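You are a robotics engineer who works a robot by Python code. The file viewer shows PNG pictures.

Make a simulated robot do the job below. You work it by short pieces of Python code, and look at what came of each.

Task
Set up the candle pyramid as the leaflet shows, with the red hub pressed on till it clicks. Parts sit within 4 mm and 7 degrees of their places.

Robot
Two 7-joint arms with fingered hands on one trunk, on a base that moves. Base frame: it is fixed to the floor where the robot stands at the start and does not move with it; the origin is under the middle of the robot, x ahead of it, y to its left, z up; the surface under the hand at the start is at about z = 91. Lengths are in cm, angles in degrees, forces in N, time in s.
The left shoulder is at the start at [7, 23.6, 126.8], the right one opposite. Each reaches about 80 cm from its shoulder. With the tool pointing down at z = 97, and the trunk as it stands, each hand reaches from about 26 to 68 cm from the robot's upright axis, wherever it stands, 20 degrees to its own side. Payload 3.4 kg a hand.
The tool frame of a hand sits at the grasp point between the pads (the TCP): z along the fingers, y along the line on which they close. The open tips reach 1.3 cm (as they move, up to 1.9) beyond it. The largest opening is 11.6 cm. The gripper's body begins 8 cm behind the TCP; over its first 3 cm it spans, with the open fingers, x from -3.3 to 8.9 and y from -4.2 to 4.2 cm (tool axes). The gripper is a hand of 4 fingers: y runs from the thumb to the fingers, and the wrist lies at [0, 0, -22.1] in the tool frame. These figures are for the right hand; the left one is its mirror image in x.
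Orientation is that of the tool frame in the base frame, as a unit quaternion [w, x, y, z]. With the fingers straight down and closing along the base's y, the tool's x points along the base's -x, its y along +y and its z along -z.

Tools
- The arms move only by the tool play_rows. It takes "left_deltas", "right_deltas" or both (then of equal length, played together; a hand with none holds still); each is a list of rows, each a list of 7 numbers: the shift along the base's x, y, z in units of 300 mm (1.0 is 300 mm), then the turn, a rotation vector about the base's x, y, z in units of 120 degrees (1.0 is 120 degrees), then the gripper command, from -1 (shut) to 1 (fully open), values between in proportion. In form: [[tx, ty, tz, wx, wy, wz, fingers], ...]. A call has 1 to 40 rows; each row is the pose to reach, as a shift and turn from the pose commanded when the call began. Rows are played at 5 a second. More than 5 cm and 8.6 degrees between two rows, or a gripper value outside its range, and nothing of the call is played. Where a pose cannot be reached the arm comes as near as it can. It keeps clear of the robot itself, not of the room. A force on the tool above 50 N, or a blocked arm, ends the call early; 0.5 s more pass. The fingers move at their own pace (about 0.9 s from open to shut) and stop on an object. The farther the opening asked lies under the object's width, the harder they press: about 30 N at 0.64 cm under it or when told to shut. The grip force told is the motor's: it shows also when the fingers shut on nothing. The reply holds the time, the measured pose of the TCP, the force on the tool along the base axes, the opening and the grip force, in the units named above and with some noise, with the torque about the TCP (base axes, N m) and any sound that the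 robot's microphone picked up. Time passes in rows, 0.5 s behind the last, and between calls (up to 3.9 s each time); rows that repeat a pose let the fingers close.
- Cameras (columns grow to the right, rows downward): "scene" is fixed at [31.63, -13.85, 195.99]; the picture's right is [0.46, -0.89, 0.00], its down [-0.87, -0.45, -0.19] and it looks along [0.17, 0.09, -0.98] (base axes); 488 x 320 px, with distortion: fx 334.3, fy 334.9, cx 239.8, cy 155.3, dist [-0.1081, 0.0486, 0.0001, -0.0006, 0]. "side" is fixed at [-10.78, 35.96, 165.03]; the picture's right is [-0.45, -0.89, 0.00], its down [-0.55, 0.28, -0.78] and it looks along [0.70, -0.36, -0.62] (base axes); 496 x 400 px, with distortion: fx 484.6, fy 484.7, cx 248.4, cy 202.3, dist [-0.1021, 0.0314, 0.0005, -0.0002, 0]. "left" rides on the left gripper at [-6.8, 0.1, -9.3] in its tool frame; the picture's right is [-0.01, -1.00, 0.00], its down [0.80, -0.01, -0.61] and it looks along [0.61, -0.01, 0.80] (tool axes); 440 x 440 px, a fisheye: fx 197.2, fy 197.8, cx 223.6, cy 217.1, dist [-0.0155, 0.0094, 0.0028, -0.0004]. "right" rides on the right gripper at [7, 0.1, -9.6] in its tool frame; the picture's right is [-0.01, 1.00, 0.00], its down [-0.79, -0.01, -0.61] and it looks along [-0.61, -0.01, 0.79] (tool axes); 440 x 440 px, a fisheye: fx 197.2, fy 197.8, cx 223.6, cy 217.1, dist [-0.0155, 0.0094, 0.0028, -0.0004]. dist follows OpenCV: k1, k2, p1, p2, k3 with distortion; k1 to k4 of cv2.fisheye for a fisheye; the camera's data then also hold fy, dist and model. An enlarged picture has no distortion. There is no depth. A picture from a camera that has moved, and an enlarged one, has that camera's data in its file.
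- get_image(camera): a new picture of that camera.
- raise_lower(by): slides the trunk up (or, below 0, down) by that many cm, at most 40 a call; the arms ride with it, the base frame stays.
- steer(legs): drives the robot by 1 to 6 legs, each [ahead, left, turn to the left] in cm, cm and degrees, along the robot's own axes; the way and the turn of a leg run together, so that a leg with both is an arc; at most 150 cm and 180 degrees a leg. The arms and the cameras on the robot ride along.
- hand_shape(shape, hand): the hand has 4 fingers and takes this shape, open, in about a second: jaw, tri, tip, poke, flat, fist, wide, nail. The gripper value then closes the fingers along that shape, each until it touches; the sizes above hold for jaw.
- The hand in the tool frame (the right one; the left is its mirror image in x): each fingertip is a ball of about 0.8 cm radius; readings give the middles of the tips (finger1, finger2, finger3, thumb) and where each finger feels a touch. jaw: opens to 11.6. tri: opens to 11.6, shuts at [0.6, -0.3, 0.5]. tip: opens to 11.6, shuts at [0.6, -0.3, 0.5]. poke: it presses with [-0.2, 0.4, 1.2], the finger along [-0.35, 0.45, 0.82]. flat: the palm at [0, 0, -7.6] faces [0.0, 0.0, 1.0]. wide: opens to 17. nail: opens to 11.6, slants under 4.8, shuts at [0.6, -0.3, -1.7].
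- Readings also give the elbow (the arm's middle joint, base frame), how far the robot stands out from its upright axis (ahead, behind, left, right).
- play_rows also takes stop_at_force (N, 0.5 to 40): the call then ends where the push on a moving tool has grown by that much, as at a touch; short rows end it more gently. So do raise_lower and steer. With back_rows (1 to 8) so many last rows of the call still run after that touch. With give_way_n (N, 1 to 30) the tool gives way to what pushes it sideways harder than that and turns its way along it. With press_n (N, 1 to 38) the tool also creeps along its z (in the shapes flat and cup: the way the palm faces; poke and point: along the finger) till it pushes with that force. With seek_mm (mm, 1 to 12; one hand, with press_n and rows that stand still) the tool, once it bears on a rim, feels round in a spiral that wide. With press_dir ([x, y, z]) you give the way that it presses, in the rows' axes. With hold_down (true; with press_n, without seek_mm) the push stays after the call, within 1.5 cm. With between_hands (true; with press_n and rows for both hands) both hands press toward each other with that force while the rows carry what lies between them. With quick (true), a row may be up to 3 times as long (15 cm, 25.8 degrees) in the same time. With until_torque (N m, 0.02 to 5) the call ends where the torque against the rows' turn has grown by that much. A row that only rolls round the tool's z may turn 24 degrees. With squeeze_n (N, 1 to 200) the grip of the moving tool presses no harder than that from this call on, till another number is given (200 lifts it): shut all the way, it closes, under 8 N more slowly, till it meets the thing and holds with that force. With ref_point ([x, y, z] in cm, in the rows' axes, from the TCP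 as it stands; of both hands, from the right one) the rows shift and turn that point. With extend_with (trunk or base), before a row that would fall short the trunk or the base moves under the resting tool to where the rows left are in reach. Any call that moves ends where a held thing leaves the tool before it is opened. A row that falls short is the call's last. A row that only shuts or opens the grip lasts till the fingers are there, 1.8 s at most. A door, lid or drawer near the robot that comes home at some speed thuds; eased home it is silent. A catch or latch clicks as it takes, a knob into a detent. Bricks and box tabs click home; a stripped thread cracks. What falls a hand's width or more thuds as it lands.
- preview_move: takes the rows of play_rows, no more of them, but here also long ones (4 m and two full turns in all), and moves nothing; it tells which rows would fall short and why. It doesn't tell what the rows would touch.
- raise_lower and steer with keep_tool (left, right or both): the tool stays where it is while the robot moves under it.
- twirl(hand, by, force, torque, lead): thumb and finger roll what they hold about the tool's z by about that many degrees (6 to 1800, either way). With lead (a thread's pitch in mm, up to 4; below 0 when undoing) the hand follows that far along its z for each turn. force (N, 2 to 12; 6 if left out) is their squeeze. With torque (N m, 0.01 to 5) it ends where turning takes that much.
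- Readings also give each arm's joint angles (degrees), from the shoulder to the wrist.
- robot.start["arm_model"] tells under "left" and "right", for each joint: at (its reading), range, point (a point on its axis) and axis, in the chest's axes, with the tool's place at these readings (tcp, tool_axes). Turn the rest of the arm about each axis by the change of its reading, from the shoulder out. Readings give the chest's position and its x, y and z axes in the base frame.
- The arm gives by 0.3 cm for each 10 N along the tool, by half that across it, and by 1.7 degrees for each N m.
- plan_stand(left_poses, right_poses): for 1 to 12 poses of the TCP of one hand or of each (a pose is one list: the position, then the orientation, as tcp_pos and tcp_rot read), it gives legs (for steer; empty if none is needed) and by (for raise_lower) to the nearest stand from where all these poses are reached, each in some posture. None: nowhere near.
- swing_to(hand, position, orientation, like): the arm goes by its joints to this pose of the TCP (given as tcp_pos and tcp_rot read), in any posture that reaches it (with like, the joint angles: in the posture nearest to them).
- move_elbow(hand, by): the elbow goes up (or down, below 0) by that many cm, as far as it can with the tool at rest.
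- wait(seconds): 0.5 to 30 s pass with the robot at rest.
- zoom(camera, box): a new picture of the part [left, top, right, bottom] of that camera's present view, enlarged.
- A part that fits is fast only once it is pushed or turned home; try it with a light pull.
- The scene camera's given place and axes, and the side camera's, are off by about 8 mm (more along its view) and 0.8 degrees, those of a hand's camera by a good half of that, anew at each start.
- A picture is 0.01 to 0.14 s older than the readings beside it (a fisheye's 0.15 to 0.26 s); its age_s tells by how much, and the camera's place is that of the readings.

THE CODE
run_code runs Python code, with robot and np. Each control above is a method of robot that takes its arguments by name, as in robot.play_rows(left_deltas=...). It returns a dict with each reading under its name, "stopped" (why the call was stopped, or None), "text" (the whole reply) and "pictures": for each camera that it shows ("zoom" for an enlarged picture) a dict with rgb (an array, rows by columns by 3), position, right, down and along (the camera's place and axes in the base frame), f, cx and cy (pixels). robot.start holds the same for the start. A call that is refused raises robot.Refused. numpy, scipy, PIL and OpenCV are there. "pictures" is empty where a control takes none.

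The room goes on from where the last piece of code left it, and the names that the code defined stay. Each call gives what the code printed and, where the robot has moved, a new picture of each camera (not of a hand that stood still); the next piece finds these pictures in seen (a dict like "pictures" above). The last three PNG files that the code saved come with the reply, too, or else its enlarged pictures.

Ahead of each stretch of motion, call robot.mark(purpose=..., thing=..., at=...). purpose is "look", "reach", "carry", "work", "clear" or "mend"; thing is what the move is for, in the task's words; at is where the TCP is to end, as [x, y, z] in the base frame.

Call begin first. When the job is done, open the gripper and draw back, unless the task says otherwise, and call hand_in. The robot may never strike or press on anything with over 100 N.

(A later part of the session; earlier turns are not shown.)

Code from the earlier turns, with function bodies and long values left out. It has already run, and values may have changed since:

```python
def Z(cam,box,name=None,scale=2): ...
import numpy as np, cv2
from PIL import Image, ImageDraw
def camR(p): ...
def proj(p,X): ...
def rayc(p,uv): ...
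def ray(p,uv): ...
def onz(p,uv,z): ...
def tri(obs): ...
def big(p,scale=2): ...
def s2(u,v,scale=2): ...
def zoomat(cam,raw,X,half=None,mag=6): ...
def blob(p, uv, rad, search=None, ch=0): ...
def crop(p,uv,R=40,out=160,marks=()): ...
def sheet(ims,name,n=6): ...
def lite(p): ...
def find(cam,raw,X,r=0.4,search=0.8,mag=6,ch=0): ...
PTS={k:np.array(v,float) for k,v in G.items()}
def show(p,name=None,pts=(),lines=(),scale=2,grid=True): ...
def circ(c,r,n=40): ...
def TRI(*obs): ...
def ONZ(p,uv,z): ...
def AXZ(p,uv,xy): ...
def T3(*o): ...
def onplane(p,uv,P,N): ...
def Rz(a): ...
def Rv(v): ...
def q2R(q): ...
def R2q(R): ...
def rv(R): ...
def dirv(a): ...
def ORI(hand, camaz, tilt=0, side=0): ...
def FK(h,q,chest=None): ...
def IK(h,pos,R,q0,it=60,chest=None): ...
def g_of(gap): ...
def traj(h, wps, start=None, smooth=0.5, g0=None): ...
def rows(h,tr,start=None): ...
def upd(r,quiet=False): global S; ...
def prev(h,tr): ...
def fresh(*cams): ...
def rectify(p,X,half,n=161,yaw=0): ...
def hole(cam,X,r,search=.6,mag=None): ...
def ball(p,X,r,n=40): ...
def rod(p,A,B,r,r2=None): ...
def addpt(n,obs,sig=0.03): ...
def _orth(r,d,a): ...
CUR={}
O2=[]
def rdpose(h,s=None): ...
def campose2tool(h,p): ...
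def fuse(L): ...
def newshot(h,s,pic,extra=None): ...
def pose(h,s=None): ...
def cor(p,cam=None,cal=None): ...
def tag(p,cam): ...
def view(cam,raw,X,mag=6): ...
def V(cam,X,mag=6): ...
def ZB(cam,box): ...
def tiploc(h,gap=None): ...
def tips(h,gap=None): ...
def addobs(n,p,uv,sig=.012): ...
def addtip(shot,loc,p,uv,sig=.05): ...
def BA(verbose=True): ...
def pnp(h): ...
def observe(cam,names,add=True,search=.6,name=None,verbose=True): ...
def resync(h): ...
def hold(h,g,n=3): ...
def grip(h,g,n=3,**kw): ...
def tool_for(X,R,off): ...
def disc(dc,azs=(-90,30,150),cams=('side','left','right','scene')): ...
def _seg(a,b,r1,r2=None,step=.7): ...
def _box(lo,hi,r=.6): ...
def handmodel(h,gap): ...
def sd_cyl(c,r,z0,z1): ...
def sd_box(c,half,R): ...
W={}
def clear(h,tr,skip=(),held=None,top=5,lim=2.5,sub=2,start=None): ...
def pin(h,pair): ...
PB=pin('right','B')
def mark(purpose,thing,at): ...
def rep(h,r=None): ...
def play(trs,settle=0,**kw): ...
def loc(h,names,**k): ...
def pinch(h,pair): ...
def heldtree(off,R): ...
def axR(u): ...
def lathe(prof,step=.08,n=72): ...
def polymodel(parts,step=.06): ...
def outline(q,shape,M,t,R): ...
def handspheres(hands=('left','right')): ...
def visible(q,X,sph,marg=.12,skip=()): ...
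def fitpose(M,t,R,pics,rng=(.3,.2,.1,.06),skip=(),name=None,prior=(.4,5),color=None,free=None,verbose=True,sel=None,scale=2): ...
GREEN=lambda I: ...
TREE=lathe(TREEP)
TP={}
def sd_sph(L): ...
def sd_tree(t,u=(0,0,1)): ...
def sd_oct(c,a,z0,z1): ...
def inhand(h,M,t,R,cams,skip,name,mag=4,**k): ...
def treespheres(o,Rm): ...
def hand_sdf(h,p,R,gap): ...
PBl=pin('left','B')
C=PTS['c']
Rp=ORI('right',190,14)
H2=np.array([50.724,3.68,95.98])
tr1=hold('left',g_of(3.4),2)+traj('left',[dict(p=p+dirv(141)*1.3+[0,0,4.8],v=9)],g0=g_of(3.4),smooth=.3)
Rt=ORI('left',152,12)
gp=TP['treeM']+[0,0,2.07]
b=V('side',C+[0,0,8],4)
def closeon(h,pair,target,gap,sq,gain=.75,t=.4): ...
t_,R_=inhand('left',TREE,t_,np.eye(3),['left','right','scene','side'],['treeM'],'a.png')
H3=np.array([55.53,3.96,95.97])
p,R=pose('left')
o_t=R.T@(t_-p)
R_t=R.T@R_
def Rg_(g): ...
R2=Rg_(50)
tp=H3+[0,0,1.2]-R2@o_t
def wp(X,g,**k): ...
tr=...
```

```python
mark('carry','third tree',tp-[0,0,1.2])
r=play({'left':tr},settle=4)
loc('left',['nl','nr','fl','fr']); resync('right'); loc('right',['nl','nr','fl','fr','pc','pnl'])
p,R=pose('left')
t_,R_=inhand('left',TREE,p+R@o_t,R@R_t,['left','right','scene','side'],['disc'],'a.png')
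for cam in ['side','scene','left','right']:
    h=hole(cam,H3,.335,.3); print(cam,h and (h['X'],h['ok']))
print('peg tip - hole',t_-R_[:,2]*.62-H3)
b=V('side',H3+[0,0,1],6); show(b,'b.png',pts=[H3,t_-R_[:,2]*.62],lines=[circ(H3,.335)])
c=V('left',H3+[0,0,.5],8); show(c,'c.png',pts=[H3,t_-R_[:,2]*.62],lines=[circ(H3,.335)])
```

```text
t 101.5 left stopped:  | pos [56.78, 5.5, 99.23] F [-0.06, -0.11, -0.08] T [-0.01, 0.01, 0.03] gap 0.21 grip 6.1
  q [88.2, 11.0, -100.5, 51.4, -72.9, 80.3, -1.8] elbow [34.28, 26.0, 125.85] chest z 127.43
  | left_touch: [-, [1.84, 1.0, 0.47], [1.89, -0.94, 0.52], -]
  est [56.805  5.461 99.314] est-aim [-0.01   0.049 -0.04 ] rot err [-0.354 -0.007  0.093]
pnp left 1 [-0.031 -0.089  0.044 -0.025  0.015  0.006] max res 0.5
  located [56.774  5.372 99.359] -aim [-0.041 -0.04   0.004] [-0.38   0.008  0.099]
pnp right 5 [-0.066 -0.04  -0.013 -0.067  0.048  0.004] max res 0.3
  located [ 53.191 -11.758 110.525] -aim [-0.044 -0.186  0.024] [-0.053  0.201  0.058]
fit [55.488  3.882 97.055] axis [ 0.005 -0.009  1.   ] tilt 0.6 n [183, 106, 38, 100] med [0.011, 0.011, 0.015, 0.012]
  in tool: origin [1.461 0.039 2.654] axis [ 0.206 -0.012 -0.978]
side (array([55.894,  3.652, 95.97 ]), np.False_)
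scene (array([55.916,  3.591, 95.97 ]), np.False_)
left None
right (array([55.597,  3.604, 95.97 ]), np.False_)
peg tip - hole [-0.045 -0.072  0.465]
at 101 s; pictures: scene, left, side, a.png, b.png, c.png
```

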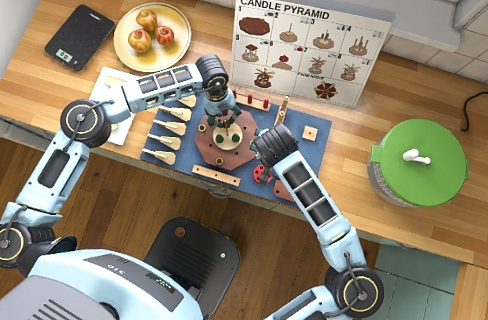

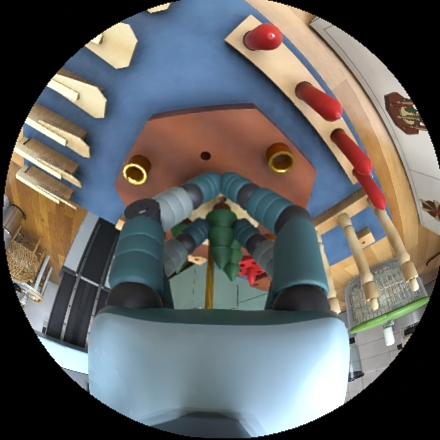

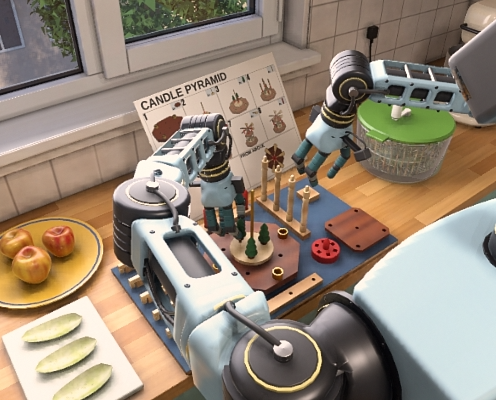

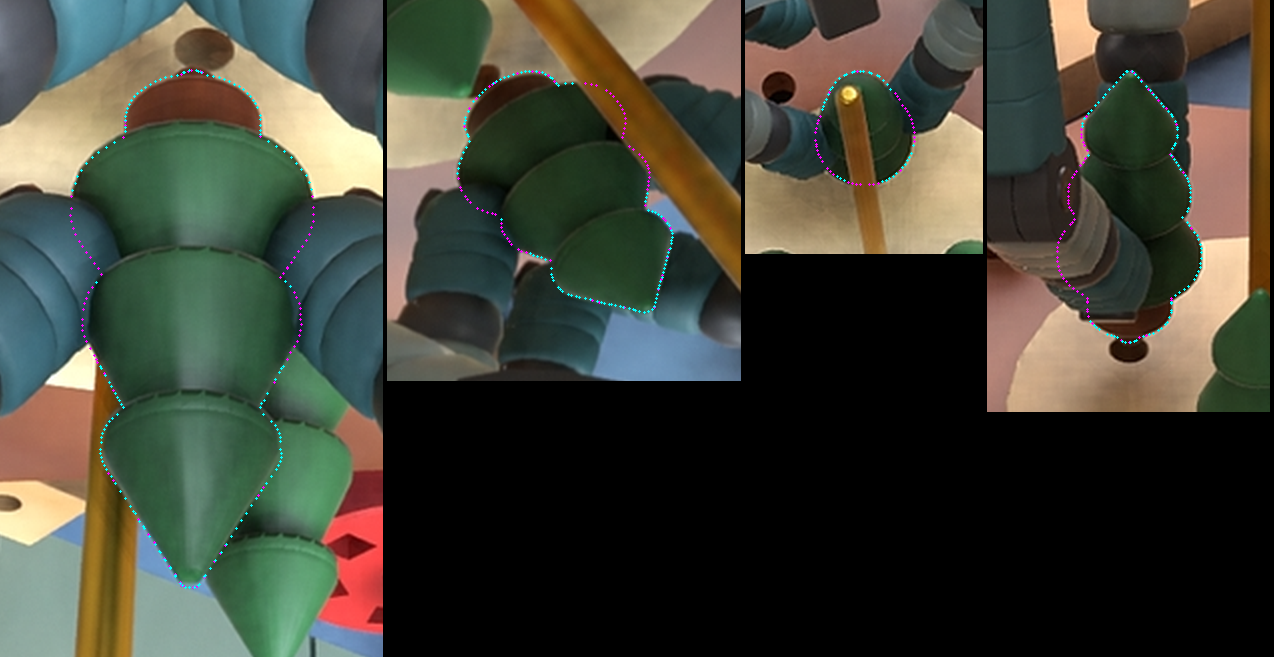

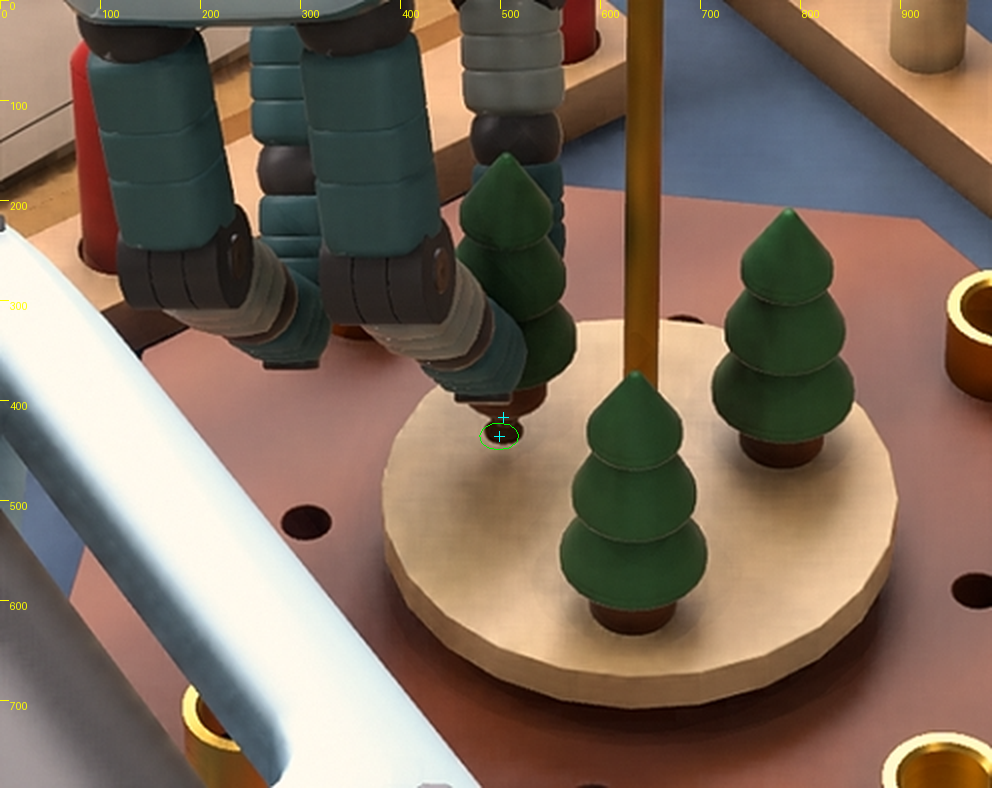

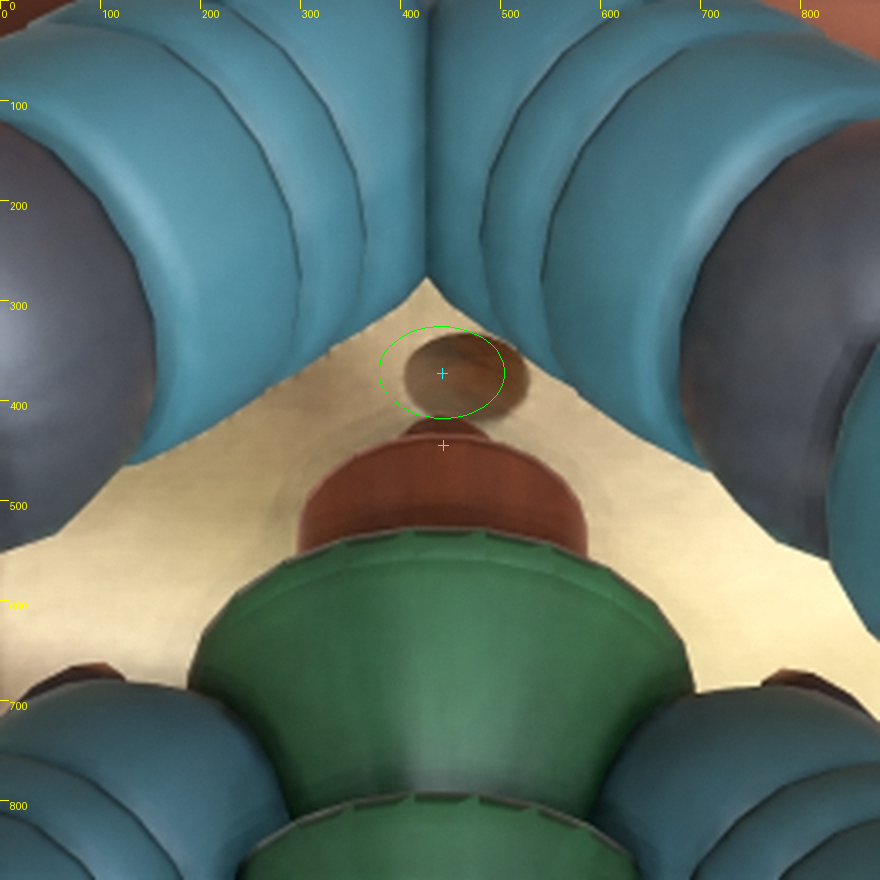

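```python
h1=ONZ(b,(503.5,432),95.97); h2=ONZ(c,(467,378),95.97); print(h1,h2); H3=(h1+h2)/2
def lower(h,e,dz,gain=.85,f=2.5,v=1.3,settle=3,first=.2):
    p,R=pose(h); dl=-np.array(e)*[gain,gain,0]
    tr=traj(h,[dict(p=p+dl+[0,0,-first],t=.4),dict(p=p+dl+[0,0,dz],v=v)],smooth=.2)
    return play({h:tr},stop_at_force=f,settle=settle)
e=t_-R_[:,2]*.62-H3; print(e); p0=pose('left')[0]
r=lower('left',e,H3[2]-t_[2]-.03)
loc('left',['nl','nr','fl','fr']); resync('right'); loc('right',['nl','nr','fl','fr','pc','pnl'])
t_,R_=inhand('left',TREE,t_+pose('left')[0]-p0,np.eye(3),['left','right','scene','side'],['disc'],'a.png')
print('foot - hole',t_-H3)
b=V('side',H3+[0,0,1],6); show(b,'b.png',pts=[H3])
```

```text
[55.597  3.841 95.97 ] [55.61   3.848 95.97 ]
[-0.119  0.043  0.465]
t 103.6 left stopped:  | pos [56.9, 5.46, 98.16] F [-0.21, -0.13, 0.24] T [-0.01, 0.02, -0.03] gap 0.22 grip 6.1
  q [87.0, 10.4, -100.8, 50.1, -73.2, 79.4, -2.6] elbow [34.13, 25.81, 125.31] chest z 127.43
  | left_touch: [-, [1.8, 1.04, 0.47], [1.81, -0.97, 0.48], -]
  est [56.862  5.361 98.222] est-aim [-0.013  0.026 -0.021] rot err [-0.006  0.031 -0.014]
pnp left 1 [-0.091  0.027  0.019  0.016  0.028  0.012] max res 0.8
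  located [56.771  5.388 98.242] -aim [-0.104  0.053 -0.002] [ 0.01   0.058 -0.002]
pnp right 5 [-0.07  -0.04  -0.011 -0.066  0.05   0.005] max res 0.3
  located [ 53.187 -11.76  110.527] -aim [-0.048 -0.187  0.026] [-0.055  0.203  0.057]
fit [55.498  3.903 95.952] axis [ 0.008 -0.006  1.   ] tilt 0.6 n [184, 79, 32, 94] med [0.009, 0.008, 0.012, 0.016]
  in tool: origin [1.451 0.029 2.639] axis [ 0.202 -0.011 -0.979]
foot - hole [-0.105  0.058 -0.018]
at 104 s; pictures: scene, left, side, a.png, b.png
```

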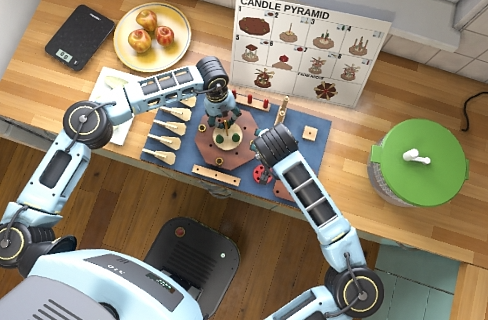

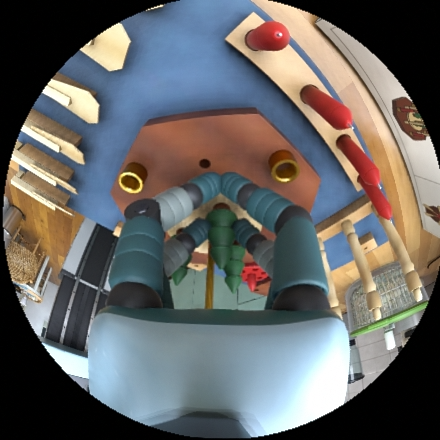

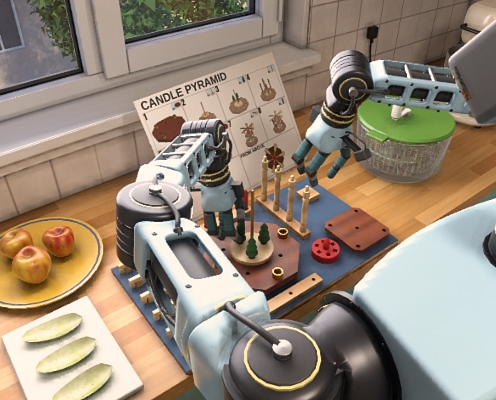

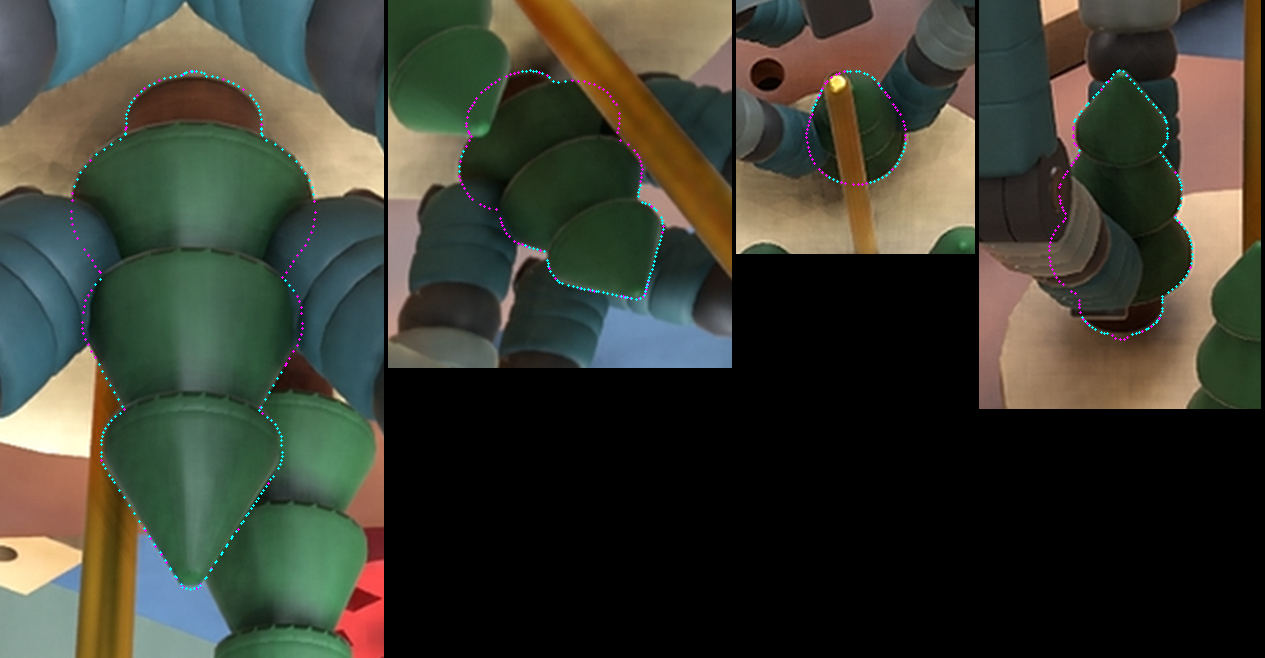

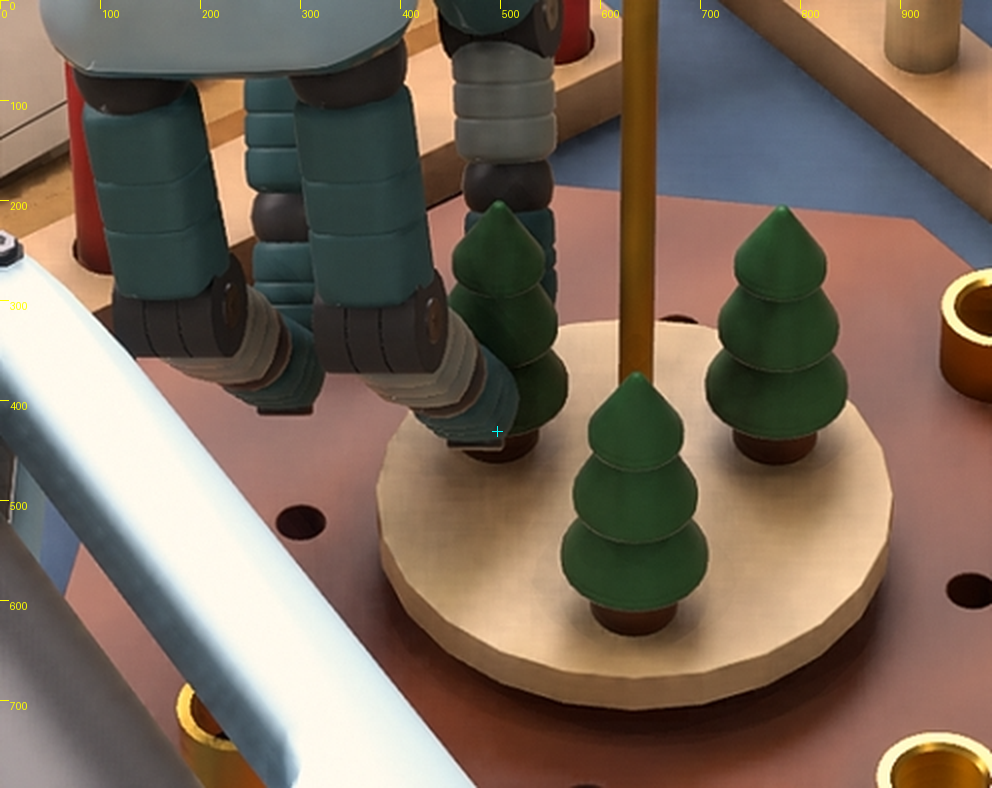

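```python
W['T30']=sd_tree(t_)
p,R=pose('left')
wl=np.array([47,21,114.])
tr1=hold('left',g_of(3.4),2)+traj('left',[dict(p=p+dirv(50)*1.3+[0,0,4.8],v=9),dict(p=p+dirv(70)*6+[0,0,9],R=ORI('left',42,10),v=14),dict(p=wl,R=ORI('left',10,0),g=g_of(2))],g0=g_of(3.4),smooth=.4)
clear('left',tr1); mark('clear','third tree',wl)
r=play({'left':tr1},settle=3)
ALLH=['nl','nr','fl','fr','pc','pnl','pfl','pnr','pfr']
loc('left',ALLH); resync('right'); loc('right',ALLH)
POSTP=[(-1.05,.2),(-.9,.32),(-.75,.39),(0,.39),(0,.74),(1.35,.74),(1.8,.55),(2.3,.75),(2.8,.62),(5.5,.70),(8.3,.61),(8.87,.75),(9.4,.55),(9.9,.74),(11.3,.74),(11.3,.39),(12.1,.39),(12.28,.32),(12.42,.18)]
POST=lathe(POSTP); POSTUP=lathe(POSTP[4:])
PP={}
for k in ['P1','P2','P3','P4']:
    X=PTS[k]-[0,0,12.37]; X[2]=93.2; pics=[V('side',X+[0,0,6],5),V('scene',X+[0,0,6],6),V('left',X+[0,0,6],5),V('right',X+[0,0,6],4)]
    PP[k]=fitpose(POSTUP,X,np.eye(3),pics,skip=[k],name={'P1':'a.png','P3':'b.png'}.get(k),rng=(.2,.12,.08,.06))[0]
b=V('side',C+[0,0,8],4); show(b,'c.png',lines=rod(b,C,C+[0,0,16],.3))
```

```text
clearance (15 rows): B/T30 -0.2@0, A/cup10 1.0@0, B/disc 1.4@0, block/spindle 1.4@0, B/T150 1.5@0
t 108.4 left stopped:  | pos [47.05, 21.16, 113.96] F [-0.16, 0.02, 0.15] T [-0.02, 0.03, -0.01] gap 2.01 grip 0.0
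  q [109.3, 51.1, -98.2, 102.9, -76.9, 93.6, -28.5] elbow [25.32, 42.84, 133.23] chest z 127.36
  est [ 47.015  21.089 113.951] est-aim [ 0.015  0.089 -0.049] rot err [-0.204 -0.111  0.197]
pnp left 7 [-0.032  0.02   0.003 -0.007  0.031  0.008] max res 0.5
  located [ 46.983  21.109 113.953] -aim [-0.017  0.109 -0.047] [-0.211 -0.08   0.205]
pnp right 8 [-0.081 -0.003 -0.07  -0.064  0.067 -0.026] max res 0.3
  located [ 53.183 -11.68  110.545] -aim [-0.052 -0.107  0.044] [-0.077  0.201  0.06 ]
fit [ 55.138 -11.257  93.24 ] axis [-0.001  0.001  1.   ] tilt 0.1 n [232, 153, 247] med [0.011, 0.031, 0.011]
fit [ 59.696 -10.487  93.235] axis [-0.004  0.005  1.   ] tilt 0.4 n [243, 187, 116] med [0.011, 0.027, 0.01]
fit [64.216 -9.683 93.263] axis [-0.006  0.004  1.   ] tilt 0.4 n [243, 28, 160, 80] med [0.012, 0.013, 0.025, 0.012]
fit [68.719 -8.851 93.348] axis [-0.005  0.001  1.   ] tilt 0.3 n [228, 94, 117, 57] med [0.013, 0.014, 0.017, 0.022]
at 108 s; pictures: scene, left, side, a.png, b.png, c.png
```

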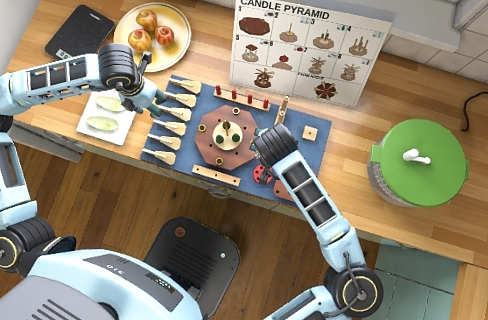

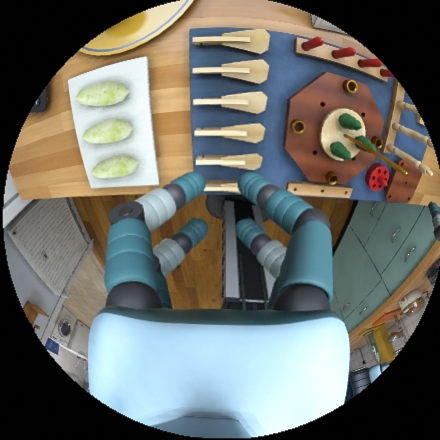

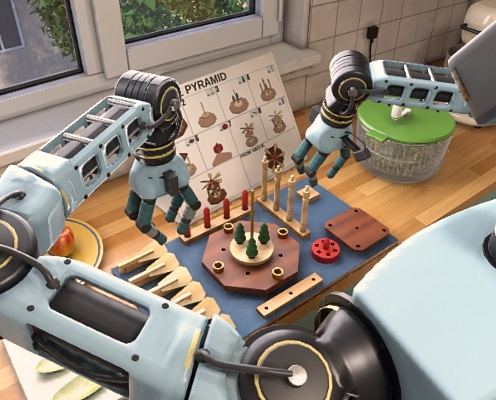

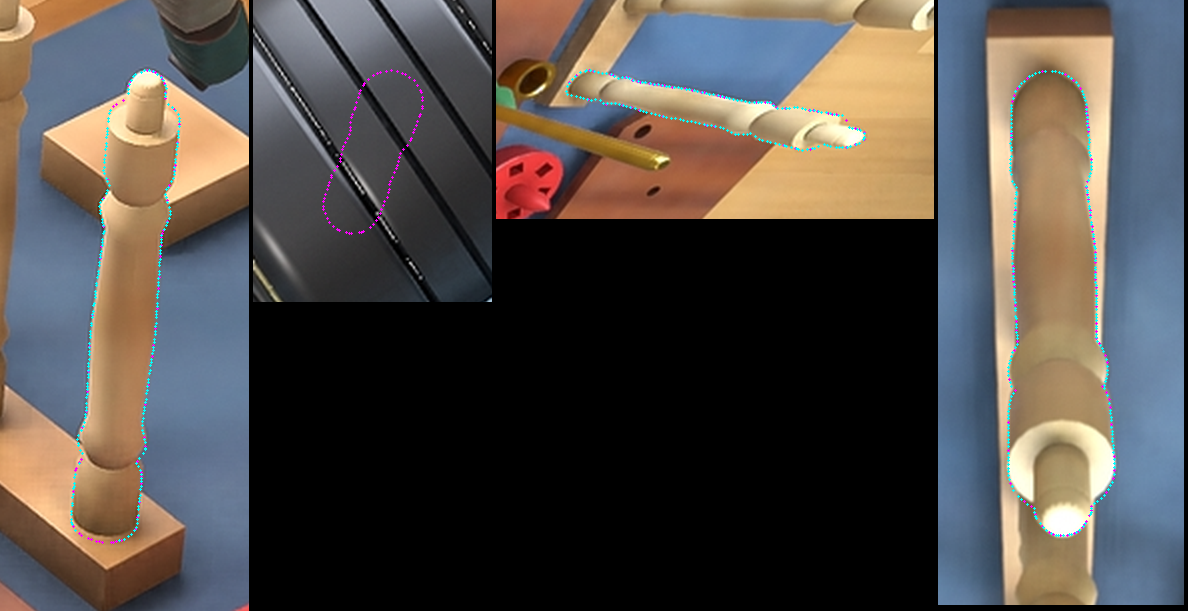

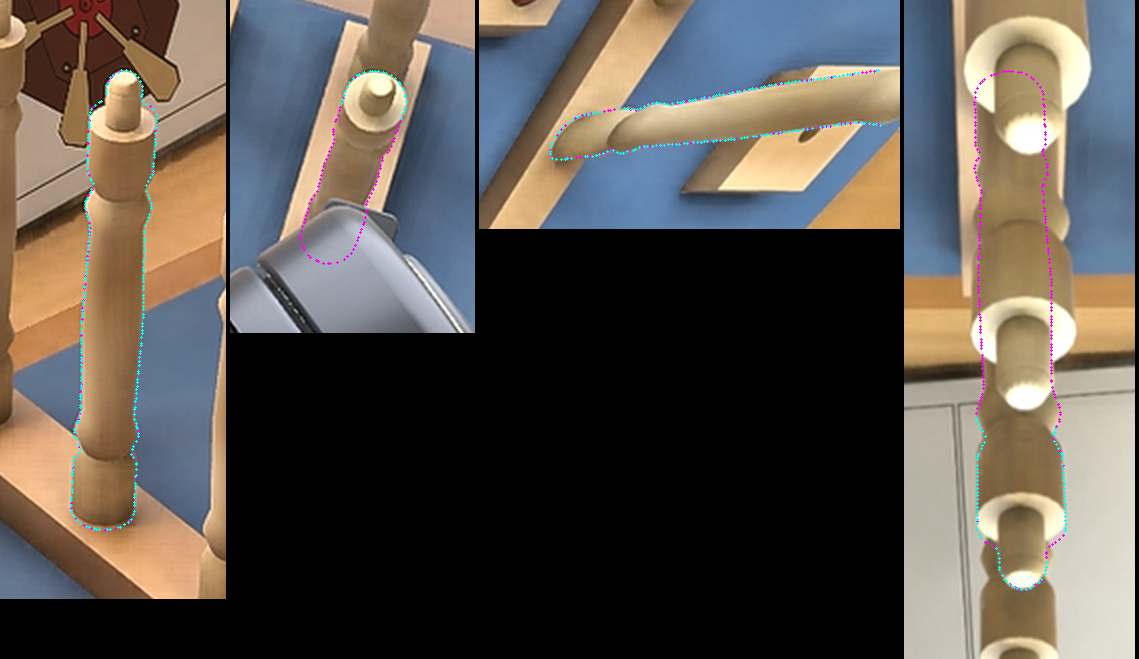

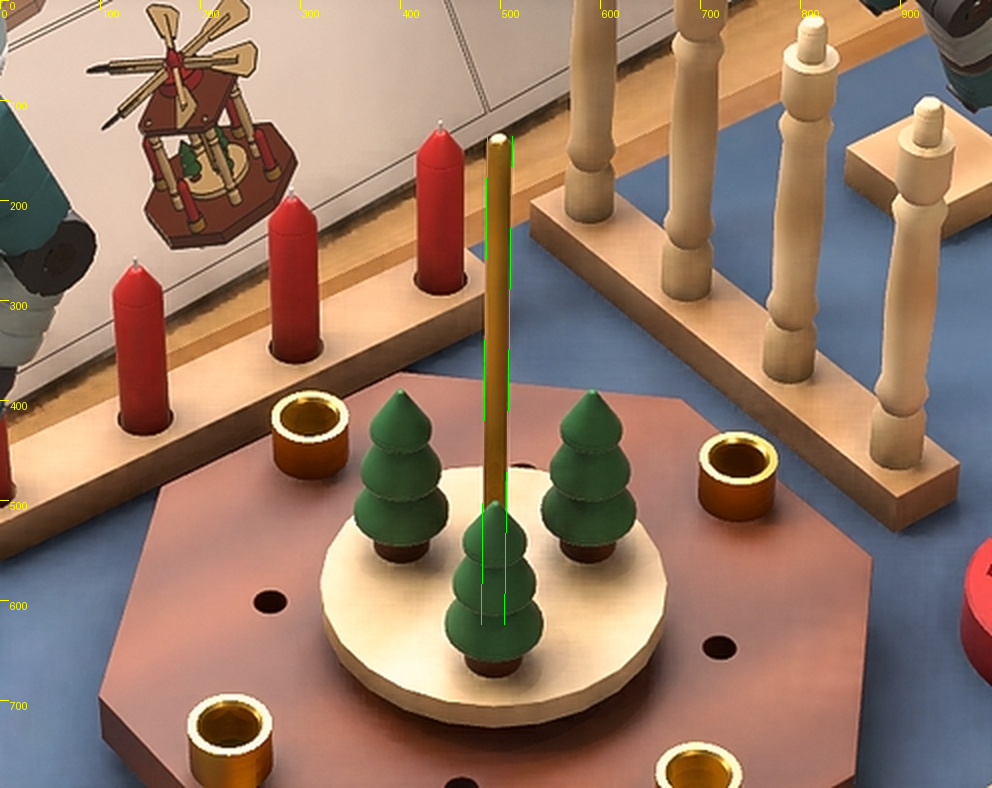

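```python
POSTP=[(-1.05,.2),(-.9,.32),(-.75,.39),(0,.39),(0,.74),(1.35,.74),(1.8,.55),(2.3,.75),(2.8,.62),(5.5,.70),(8.25,.61),(8.8,.75),(9.3,.55),(9.8,.74),(11.2,.74),(11.2,.39),(12.05,.39),(12.22,.32),(12.37,.18)]
POST=lathe(POSTP); POSTUP=lathe(POSTP[4:])
def both():
    for h in('right','left'):
        if not any(o['shot']==CUR[h] for o in O2) : loc(h,ALLH)
        else: resync(h); loc(h,ALLH)
def fitpost(h,t,R,M,skip,name):
    pics=[V('side',t+[0,0,5.5],5),V('scene',t+[0,0,6],6),V('left',t+[0,0,6],5),V('right',t+[0,0,7.5],2.6)]
    t_,R_=fitpose(M,t,R,pics,skip=skip,name=name,rng=(.3,.2,.1,.06)); p,Rh=pose(h)
    print('  pinch rel',R_.T@(pinch(h,'B')-t_)); return t_,R_
GZ=10.5
k='P1'; gp=PP[k]+[0,0,GZ]; tp=gp-Rp@PB
tr=traj('right',[dict(p=tp+[0,0,.6],R=Rp,g=g_of(2.8),v=6)]); clear('right',tr)
mark('reach','first post',tp)
r=play({'right':tr},settle=3); both()
t_,R_=fitpost('right',PP[k],np.eye(3),POSTUP,[k],'a.png')
```

```text
clearance (8 rows): B/P1 0.6@7
t 110.9 right stopped:  | pos [53.26, -11.38, 104.46] F [-0.31, -0.14, -0.08] T [0.02, 0.02, 0.01] gap 2.72 grip 0.1
  q [87.4, 36.6, -89.3, 98.0, -103.2, 80.8, 142.2] elbow [30.6, -37.59, 126.56] chest z 127.36
  est [ 53.283 -11.52  104.373] est-aim [0.053 0.073 0.032] rot err [-0.02   0.131  0.001]
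pnp right 7 [ 0.03   0.006  0.041 -0.024 -0.011  0.049] max res 0.3
  located [ 53.313 -11.514 104.413] -aim [0.083 0.079 0.072] [-0.044  0.12   0.05 ]
pnp left 5 [-0.038 -0.02   0.013 -0.004  0.035 -0.038] max res 0.3
  located [ 46.986  21.123 113.933] -aim [-0.014  0.123 -0.067] [-0.25  -0.099  0.198]
fit [ 55.154 -11.261  93.297] axis [-0.003  0.001  1.   ] tilt 0.2 n [148, 116, 242] med [0.012, 0.027, 0.012]
  pinch rel [ 0.098  0.079 11.111]
at 111 s; pictures: scene, right, side, a.png
```

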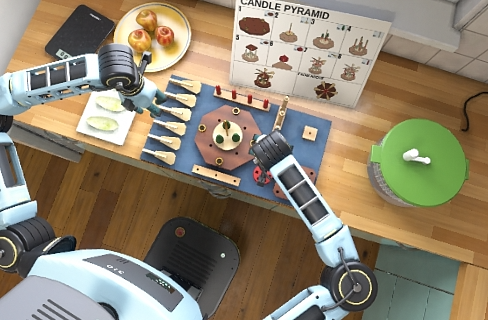

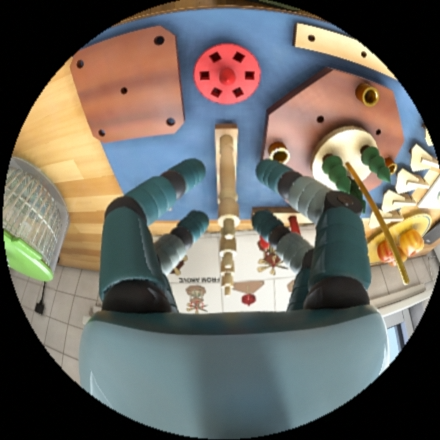

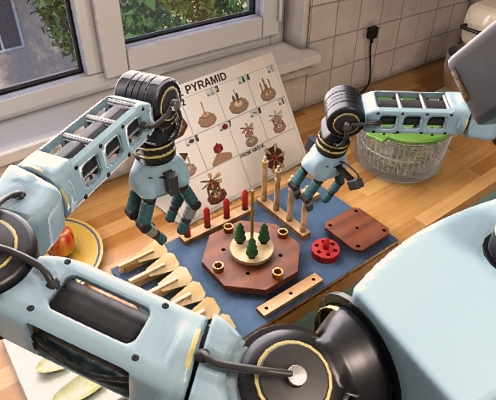

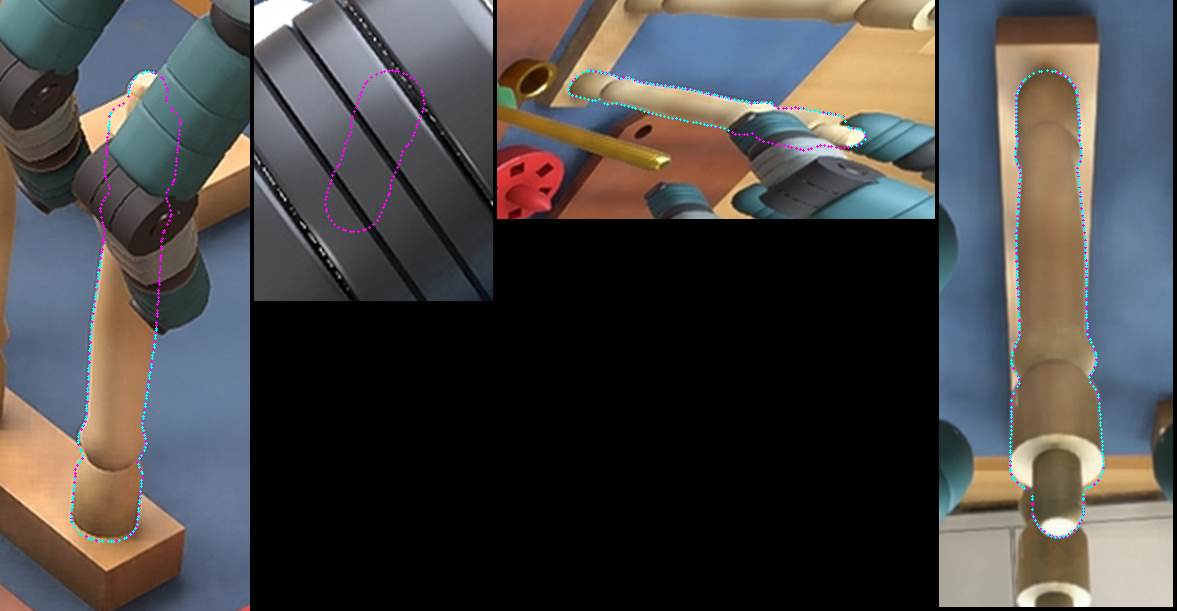

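```python
r=closeon('right','B',t_+R_[:,2]*GZ,2.3,7,gain=.9); both()
t_,R_=fitpost('right',t_,R_,POSTUP,[k],'a.png')
def postsph(o,Rm): return [np.r_[o+Rm[:,2]*z,r] for z,r in [(-.7,.4)]+[(z,.76) for z in np.arange(.6,11,.9)]+[(12,.4)]]
p,R=pose('right'); o_t=R.T@(t_-p); R_t=R.T@R_
Rs=axR(R_[:,2]).T@R
def wpo(X,dg,**k): return dict(p=np.array(X,float)-Rz(dg)@Rs@o_t,R=Rz(dg)@Rs,**k)
Hk=PTS['nl']
tr=traj('right',[dict(p=p+[0,0,2],v=5),wpo(t_+[-1,0,5.3],0,v=10),wpo([46.5,-5,98.8],0,v=14),wpo([45.5,3.5,98.8],0,v=14),wpo(Hk+[0,0,3.4],0,v=9),wpo(Hk+[0,0,1.6],0,v=3)])
clear('right',tr,held=postsph(o_t,R_t),skip=[k],top=8); prev('right',tr)
```

```text
t 113.3 right stopped:  | pos [53.15, -11.62, 103.8] F [0.02, -0.08, 0.0] T [0.0, 0.01, -0.01] gap 0.28 grip 7.5
  q [86.8, 37.1, -89.6, 98.5, -103.8, 80.3, 142.4] elbow [30.63, -37.42, 126.07] chest z 127.36
  | right_touch: [-, [-2.03, 0.55, 0.5], [-1.98, -0.81, 0.51], -]
  est [ 53.207 -11.615 103.797] est-aim [-0.019 -0.029 -0.006] rot err [-0.017  0.013 -0.   ]
  tips [[1.97, 0.45, 0.32], [-1.91, 1.21, 0.42], [-1.91, -1.29, 0.35], [1.94, -0.54, 0.43]]
pnp right 7 [-0.048 -0.01  -0.022 -0.019  0.038 -0.001] max res 0.4
  located [ 53.16  -11.624 103.774] -aim [-0.066 -0.038 -0.028] [-0.037  0.051 -0.001]
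pnp left 6 [-0.03  -0.023  0.012  0.006  0.032 -0.031] max res 0.3
  located [ 46.985  21.115 113.933] -aim [-0.015  0.115 -0.067] [-0.238 -0.104  0.202]
fit [ 55.148 -11.309  93.351] axis [ 0.008 -0.003  1.   ] tilt 0.5 n [175, 128, 150] med [0.011, 0.029, 0.014]
  pinch rel [-0.162  0.059 10.415]
clearance (19 rows): held/mat 0.3@0, held/base 0.5@18, held/disc 0.8@18, held/T150 1.2@16, held/cup190 1.8@11
19 rows; every row is in reach
at 113 s; pictures: scene, right, side, a.png
```

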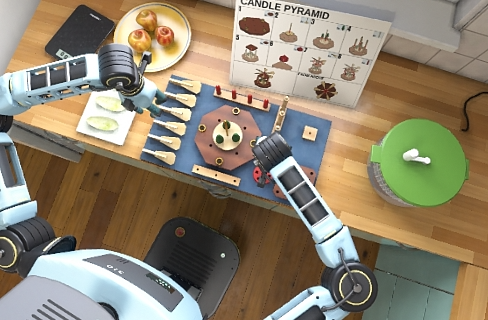

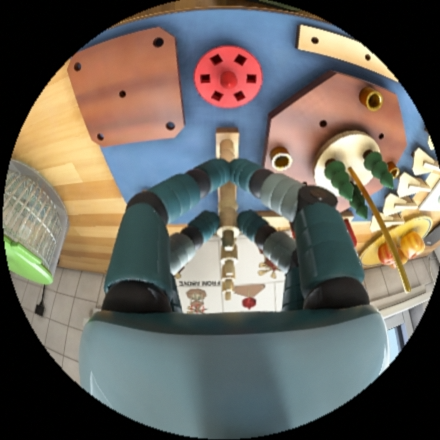

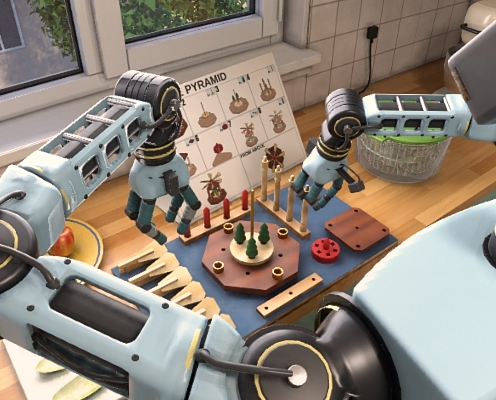

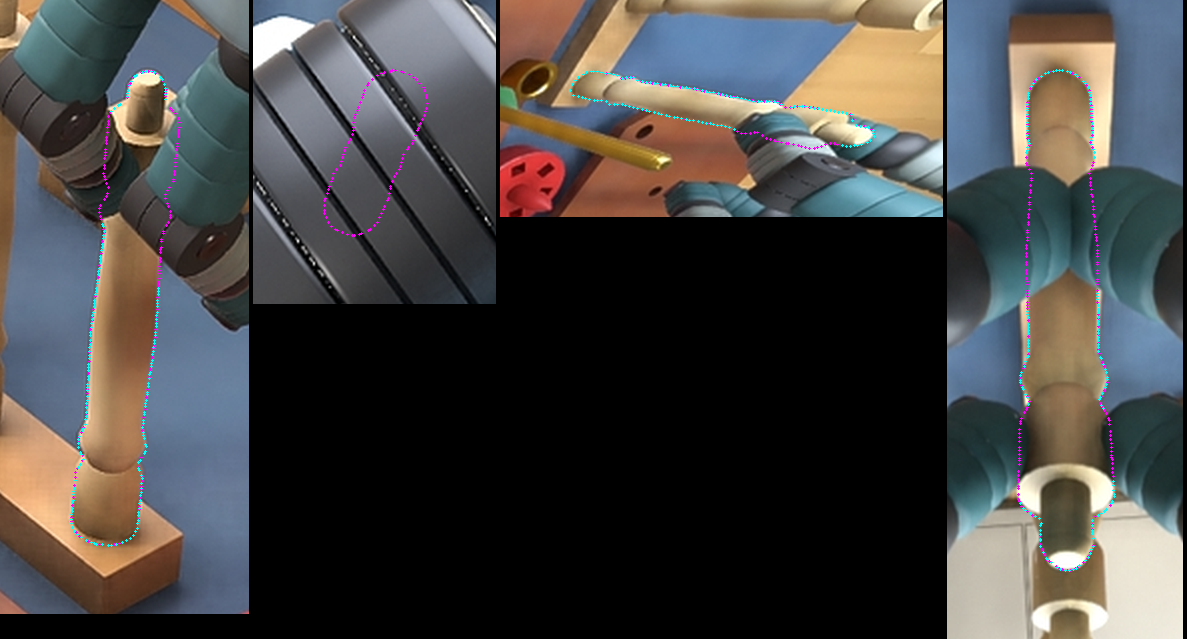

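```python
fresh('right'); a1=ZB('right',[195,190,270,275]); s1=V('side',t_+[0,0,10],6)
r=upd(robot.wait(seconds=1.5)); rep('right'); fresh(); a2=ZB('right',[195,190,270,275]); s2_=V('side',t_+[0,0,10],6)
Image.fromarray(np.hstack([a1['rgb'],a2['rgb'],np.clip(np.abs(a1['rgb'].astype(int)-a2['rgb'])*4,0,255).astype(np.uint8)])).save('a.png')
Image.fromarray(np.hstack([s1['rgb'],s2_['rgb'],np.clip(np.abs(s1['rgb'].astype(int)-s2_['rgb'])*4,0,255).astype(np.uint8)])).save('b.png')
t2,R2=fitpost('right',t_,R_,POSTUP,[k],None)
```

```text
t 114.8 right stopped:  | pos [53.15, -11.62, 103.8] F [0.05, 0.24, -0.54] T [-0.01, -0.03, 0.0] gap 0.27 grip 7.0
  q [86.8, 37.1, -89.6, 98.5, -103.8, 80.3, 142.4] elbow [30.63, -37.42, 126.07] chest z 127.36
  | right_touch: [-, [-1.94, 0.62, 0.5], [-1.94, -0.82, 0.51], -]
fit [ 55.158 -11.297  93.351] axis [ 0.008 -0.004  1.   ] tilt 0.5 n [175, 127, 149] med [0.011, 0.029, 0.012]
  pinch rel [-0.178  0.052 10.415]
at 115 s; pictures: scene, side, a.png, b.png
```

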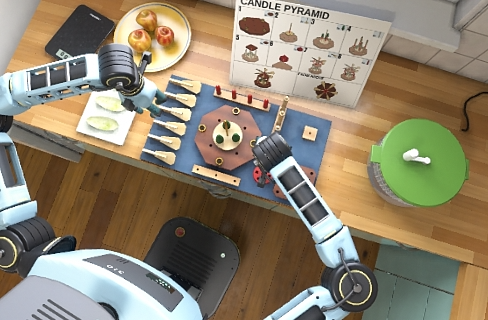

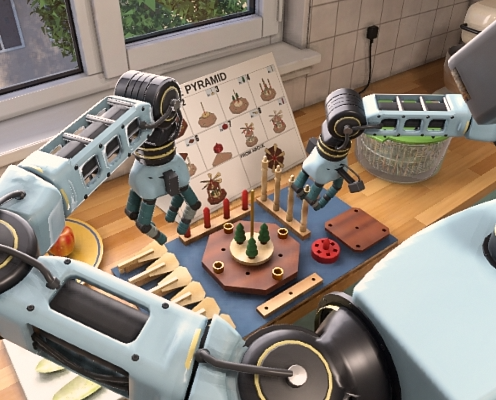

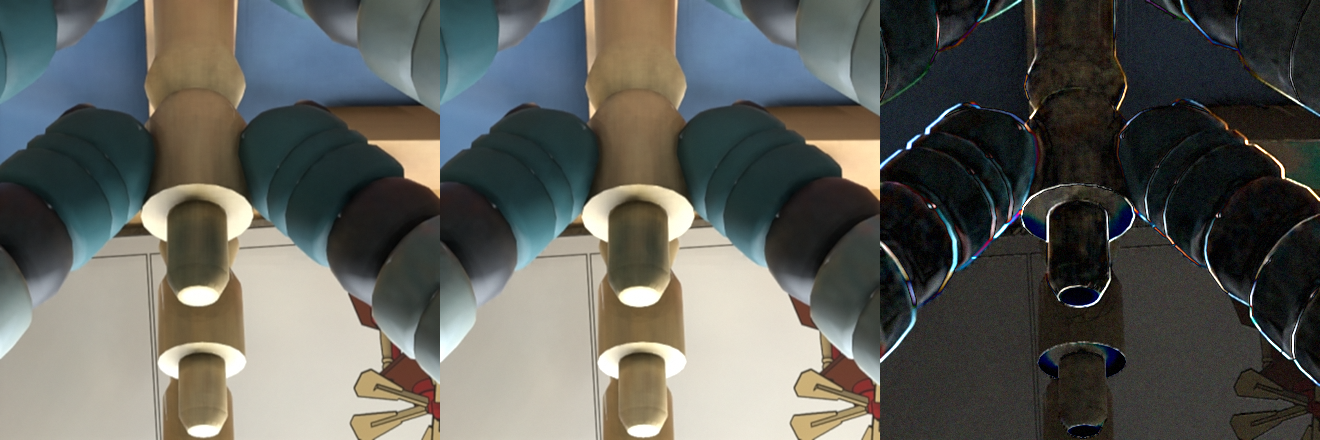

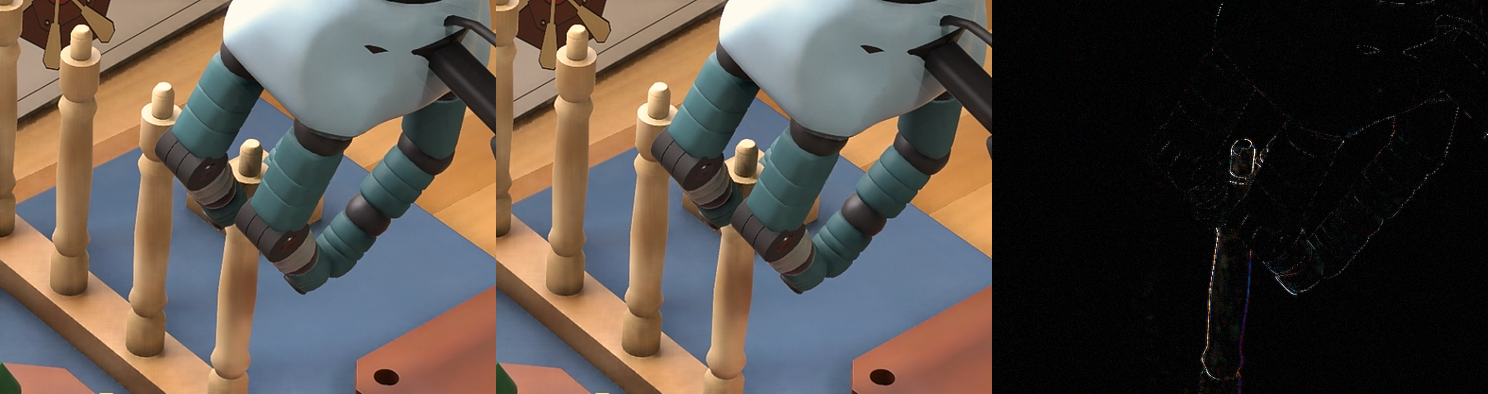

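```python
mark('carry','first post',tr[-1][0]-[0,0,1.6]); del W[k]
r=play({'right':tr},settle=4); both()
p,R=pose('right')
t_,R_=fitpost('right',p+R@o_t,R@R_t,POST,['disc'],'a.png')
e=t_-R_[:,2]*1.05-Hk; print('peg tip - hole',e)
b=V('side',Hk+[0,0,1],6); show(b,'b.png',pts=[Hk,e+Hk],lines=[circ(Hk,.445)])
```

```text
t 120.3 right stopped:  | pos [46.28, 5.54, 106.34] F [-0.05, -0.14, 0.0] T [0.01, -0.01, -0.03] gap 0.26 grip 6.4
  q [90.1, 9.4, -89.4, 93.5, -104.1, 87.0, 164.3] elbow [34.53, -25.15, 127.59] chest z 127.42
  | right_touch: [-, [-2.01, 0.61, 0.47], [-1.98, -0.76, 0.55], -]
  est [ 46.295   5.52  106.351] est-aim [ 0.014  0.032 -0.054] rot err [ 0.008 -0.321 -0.036]
pnp right 7 [ 0.054  0.058  0.056  0.042 -0.033 -0.015] max res 3.9
  located [ 46.349   5.578 106.407] -aim [0.068 0.09  0.002] [ 0.05  -0.355 -0.051]
pnp left 7 [-0.029 -0.102  0.015 -0.075 -0.029 -0.063] max res 0.9
  located [ 47.036  21.157 113.885] -aim [ 0.036  0.157 -0.115] [-0.306 -0.166  0.184]
fit [48.485  5.816 95.942] axis [-0.004  0.005  1.   ] tilt 0.4 n [143, 185, 142] med [0.021, 0.011, 0.021]
  pinch rel [-0.185  0.045 10.484]
peg tip - hole [0.138 0.043 0.496]
at 120 s; pictures: scene, right, side, a.png, b.png
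```

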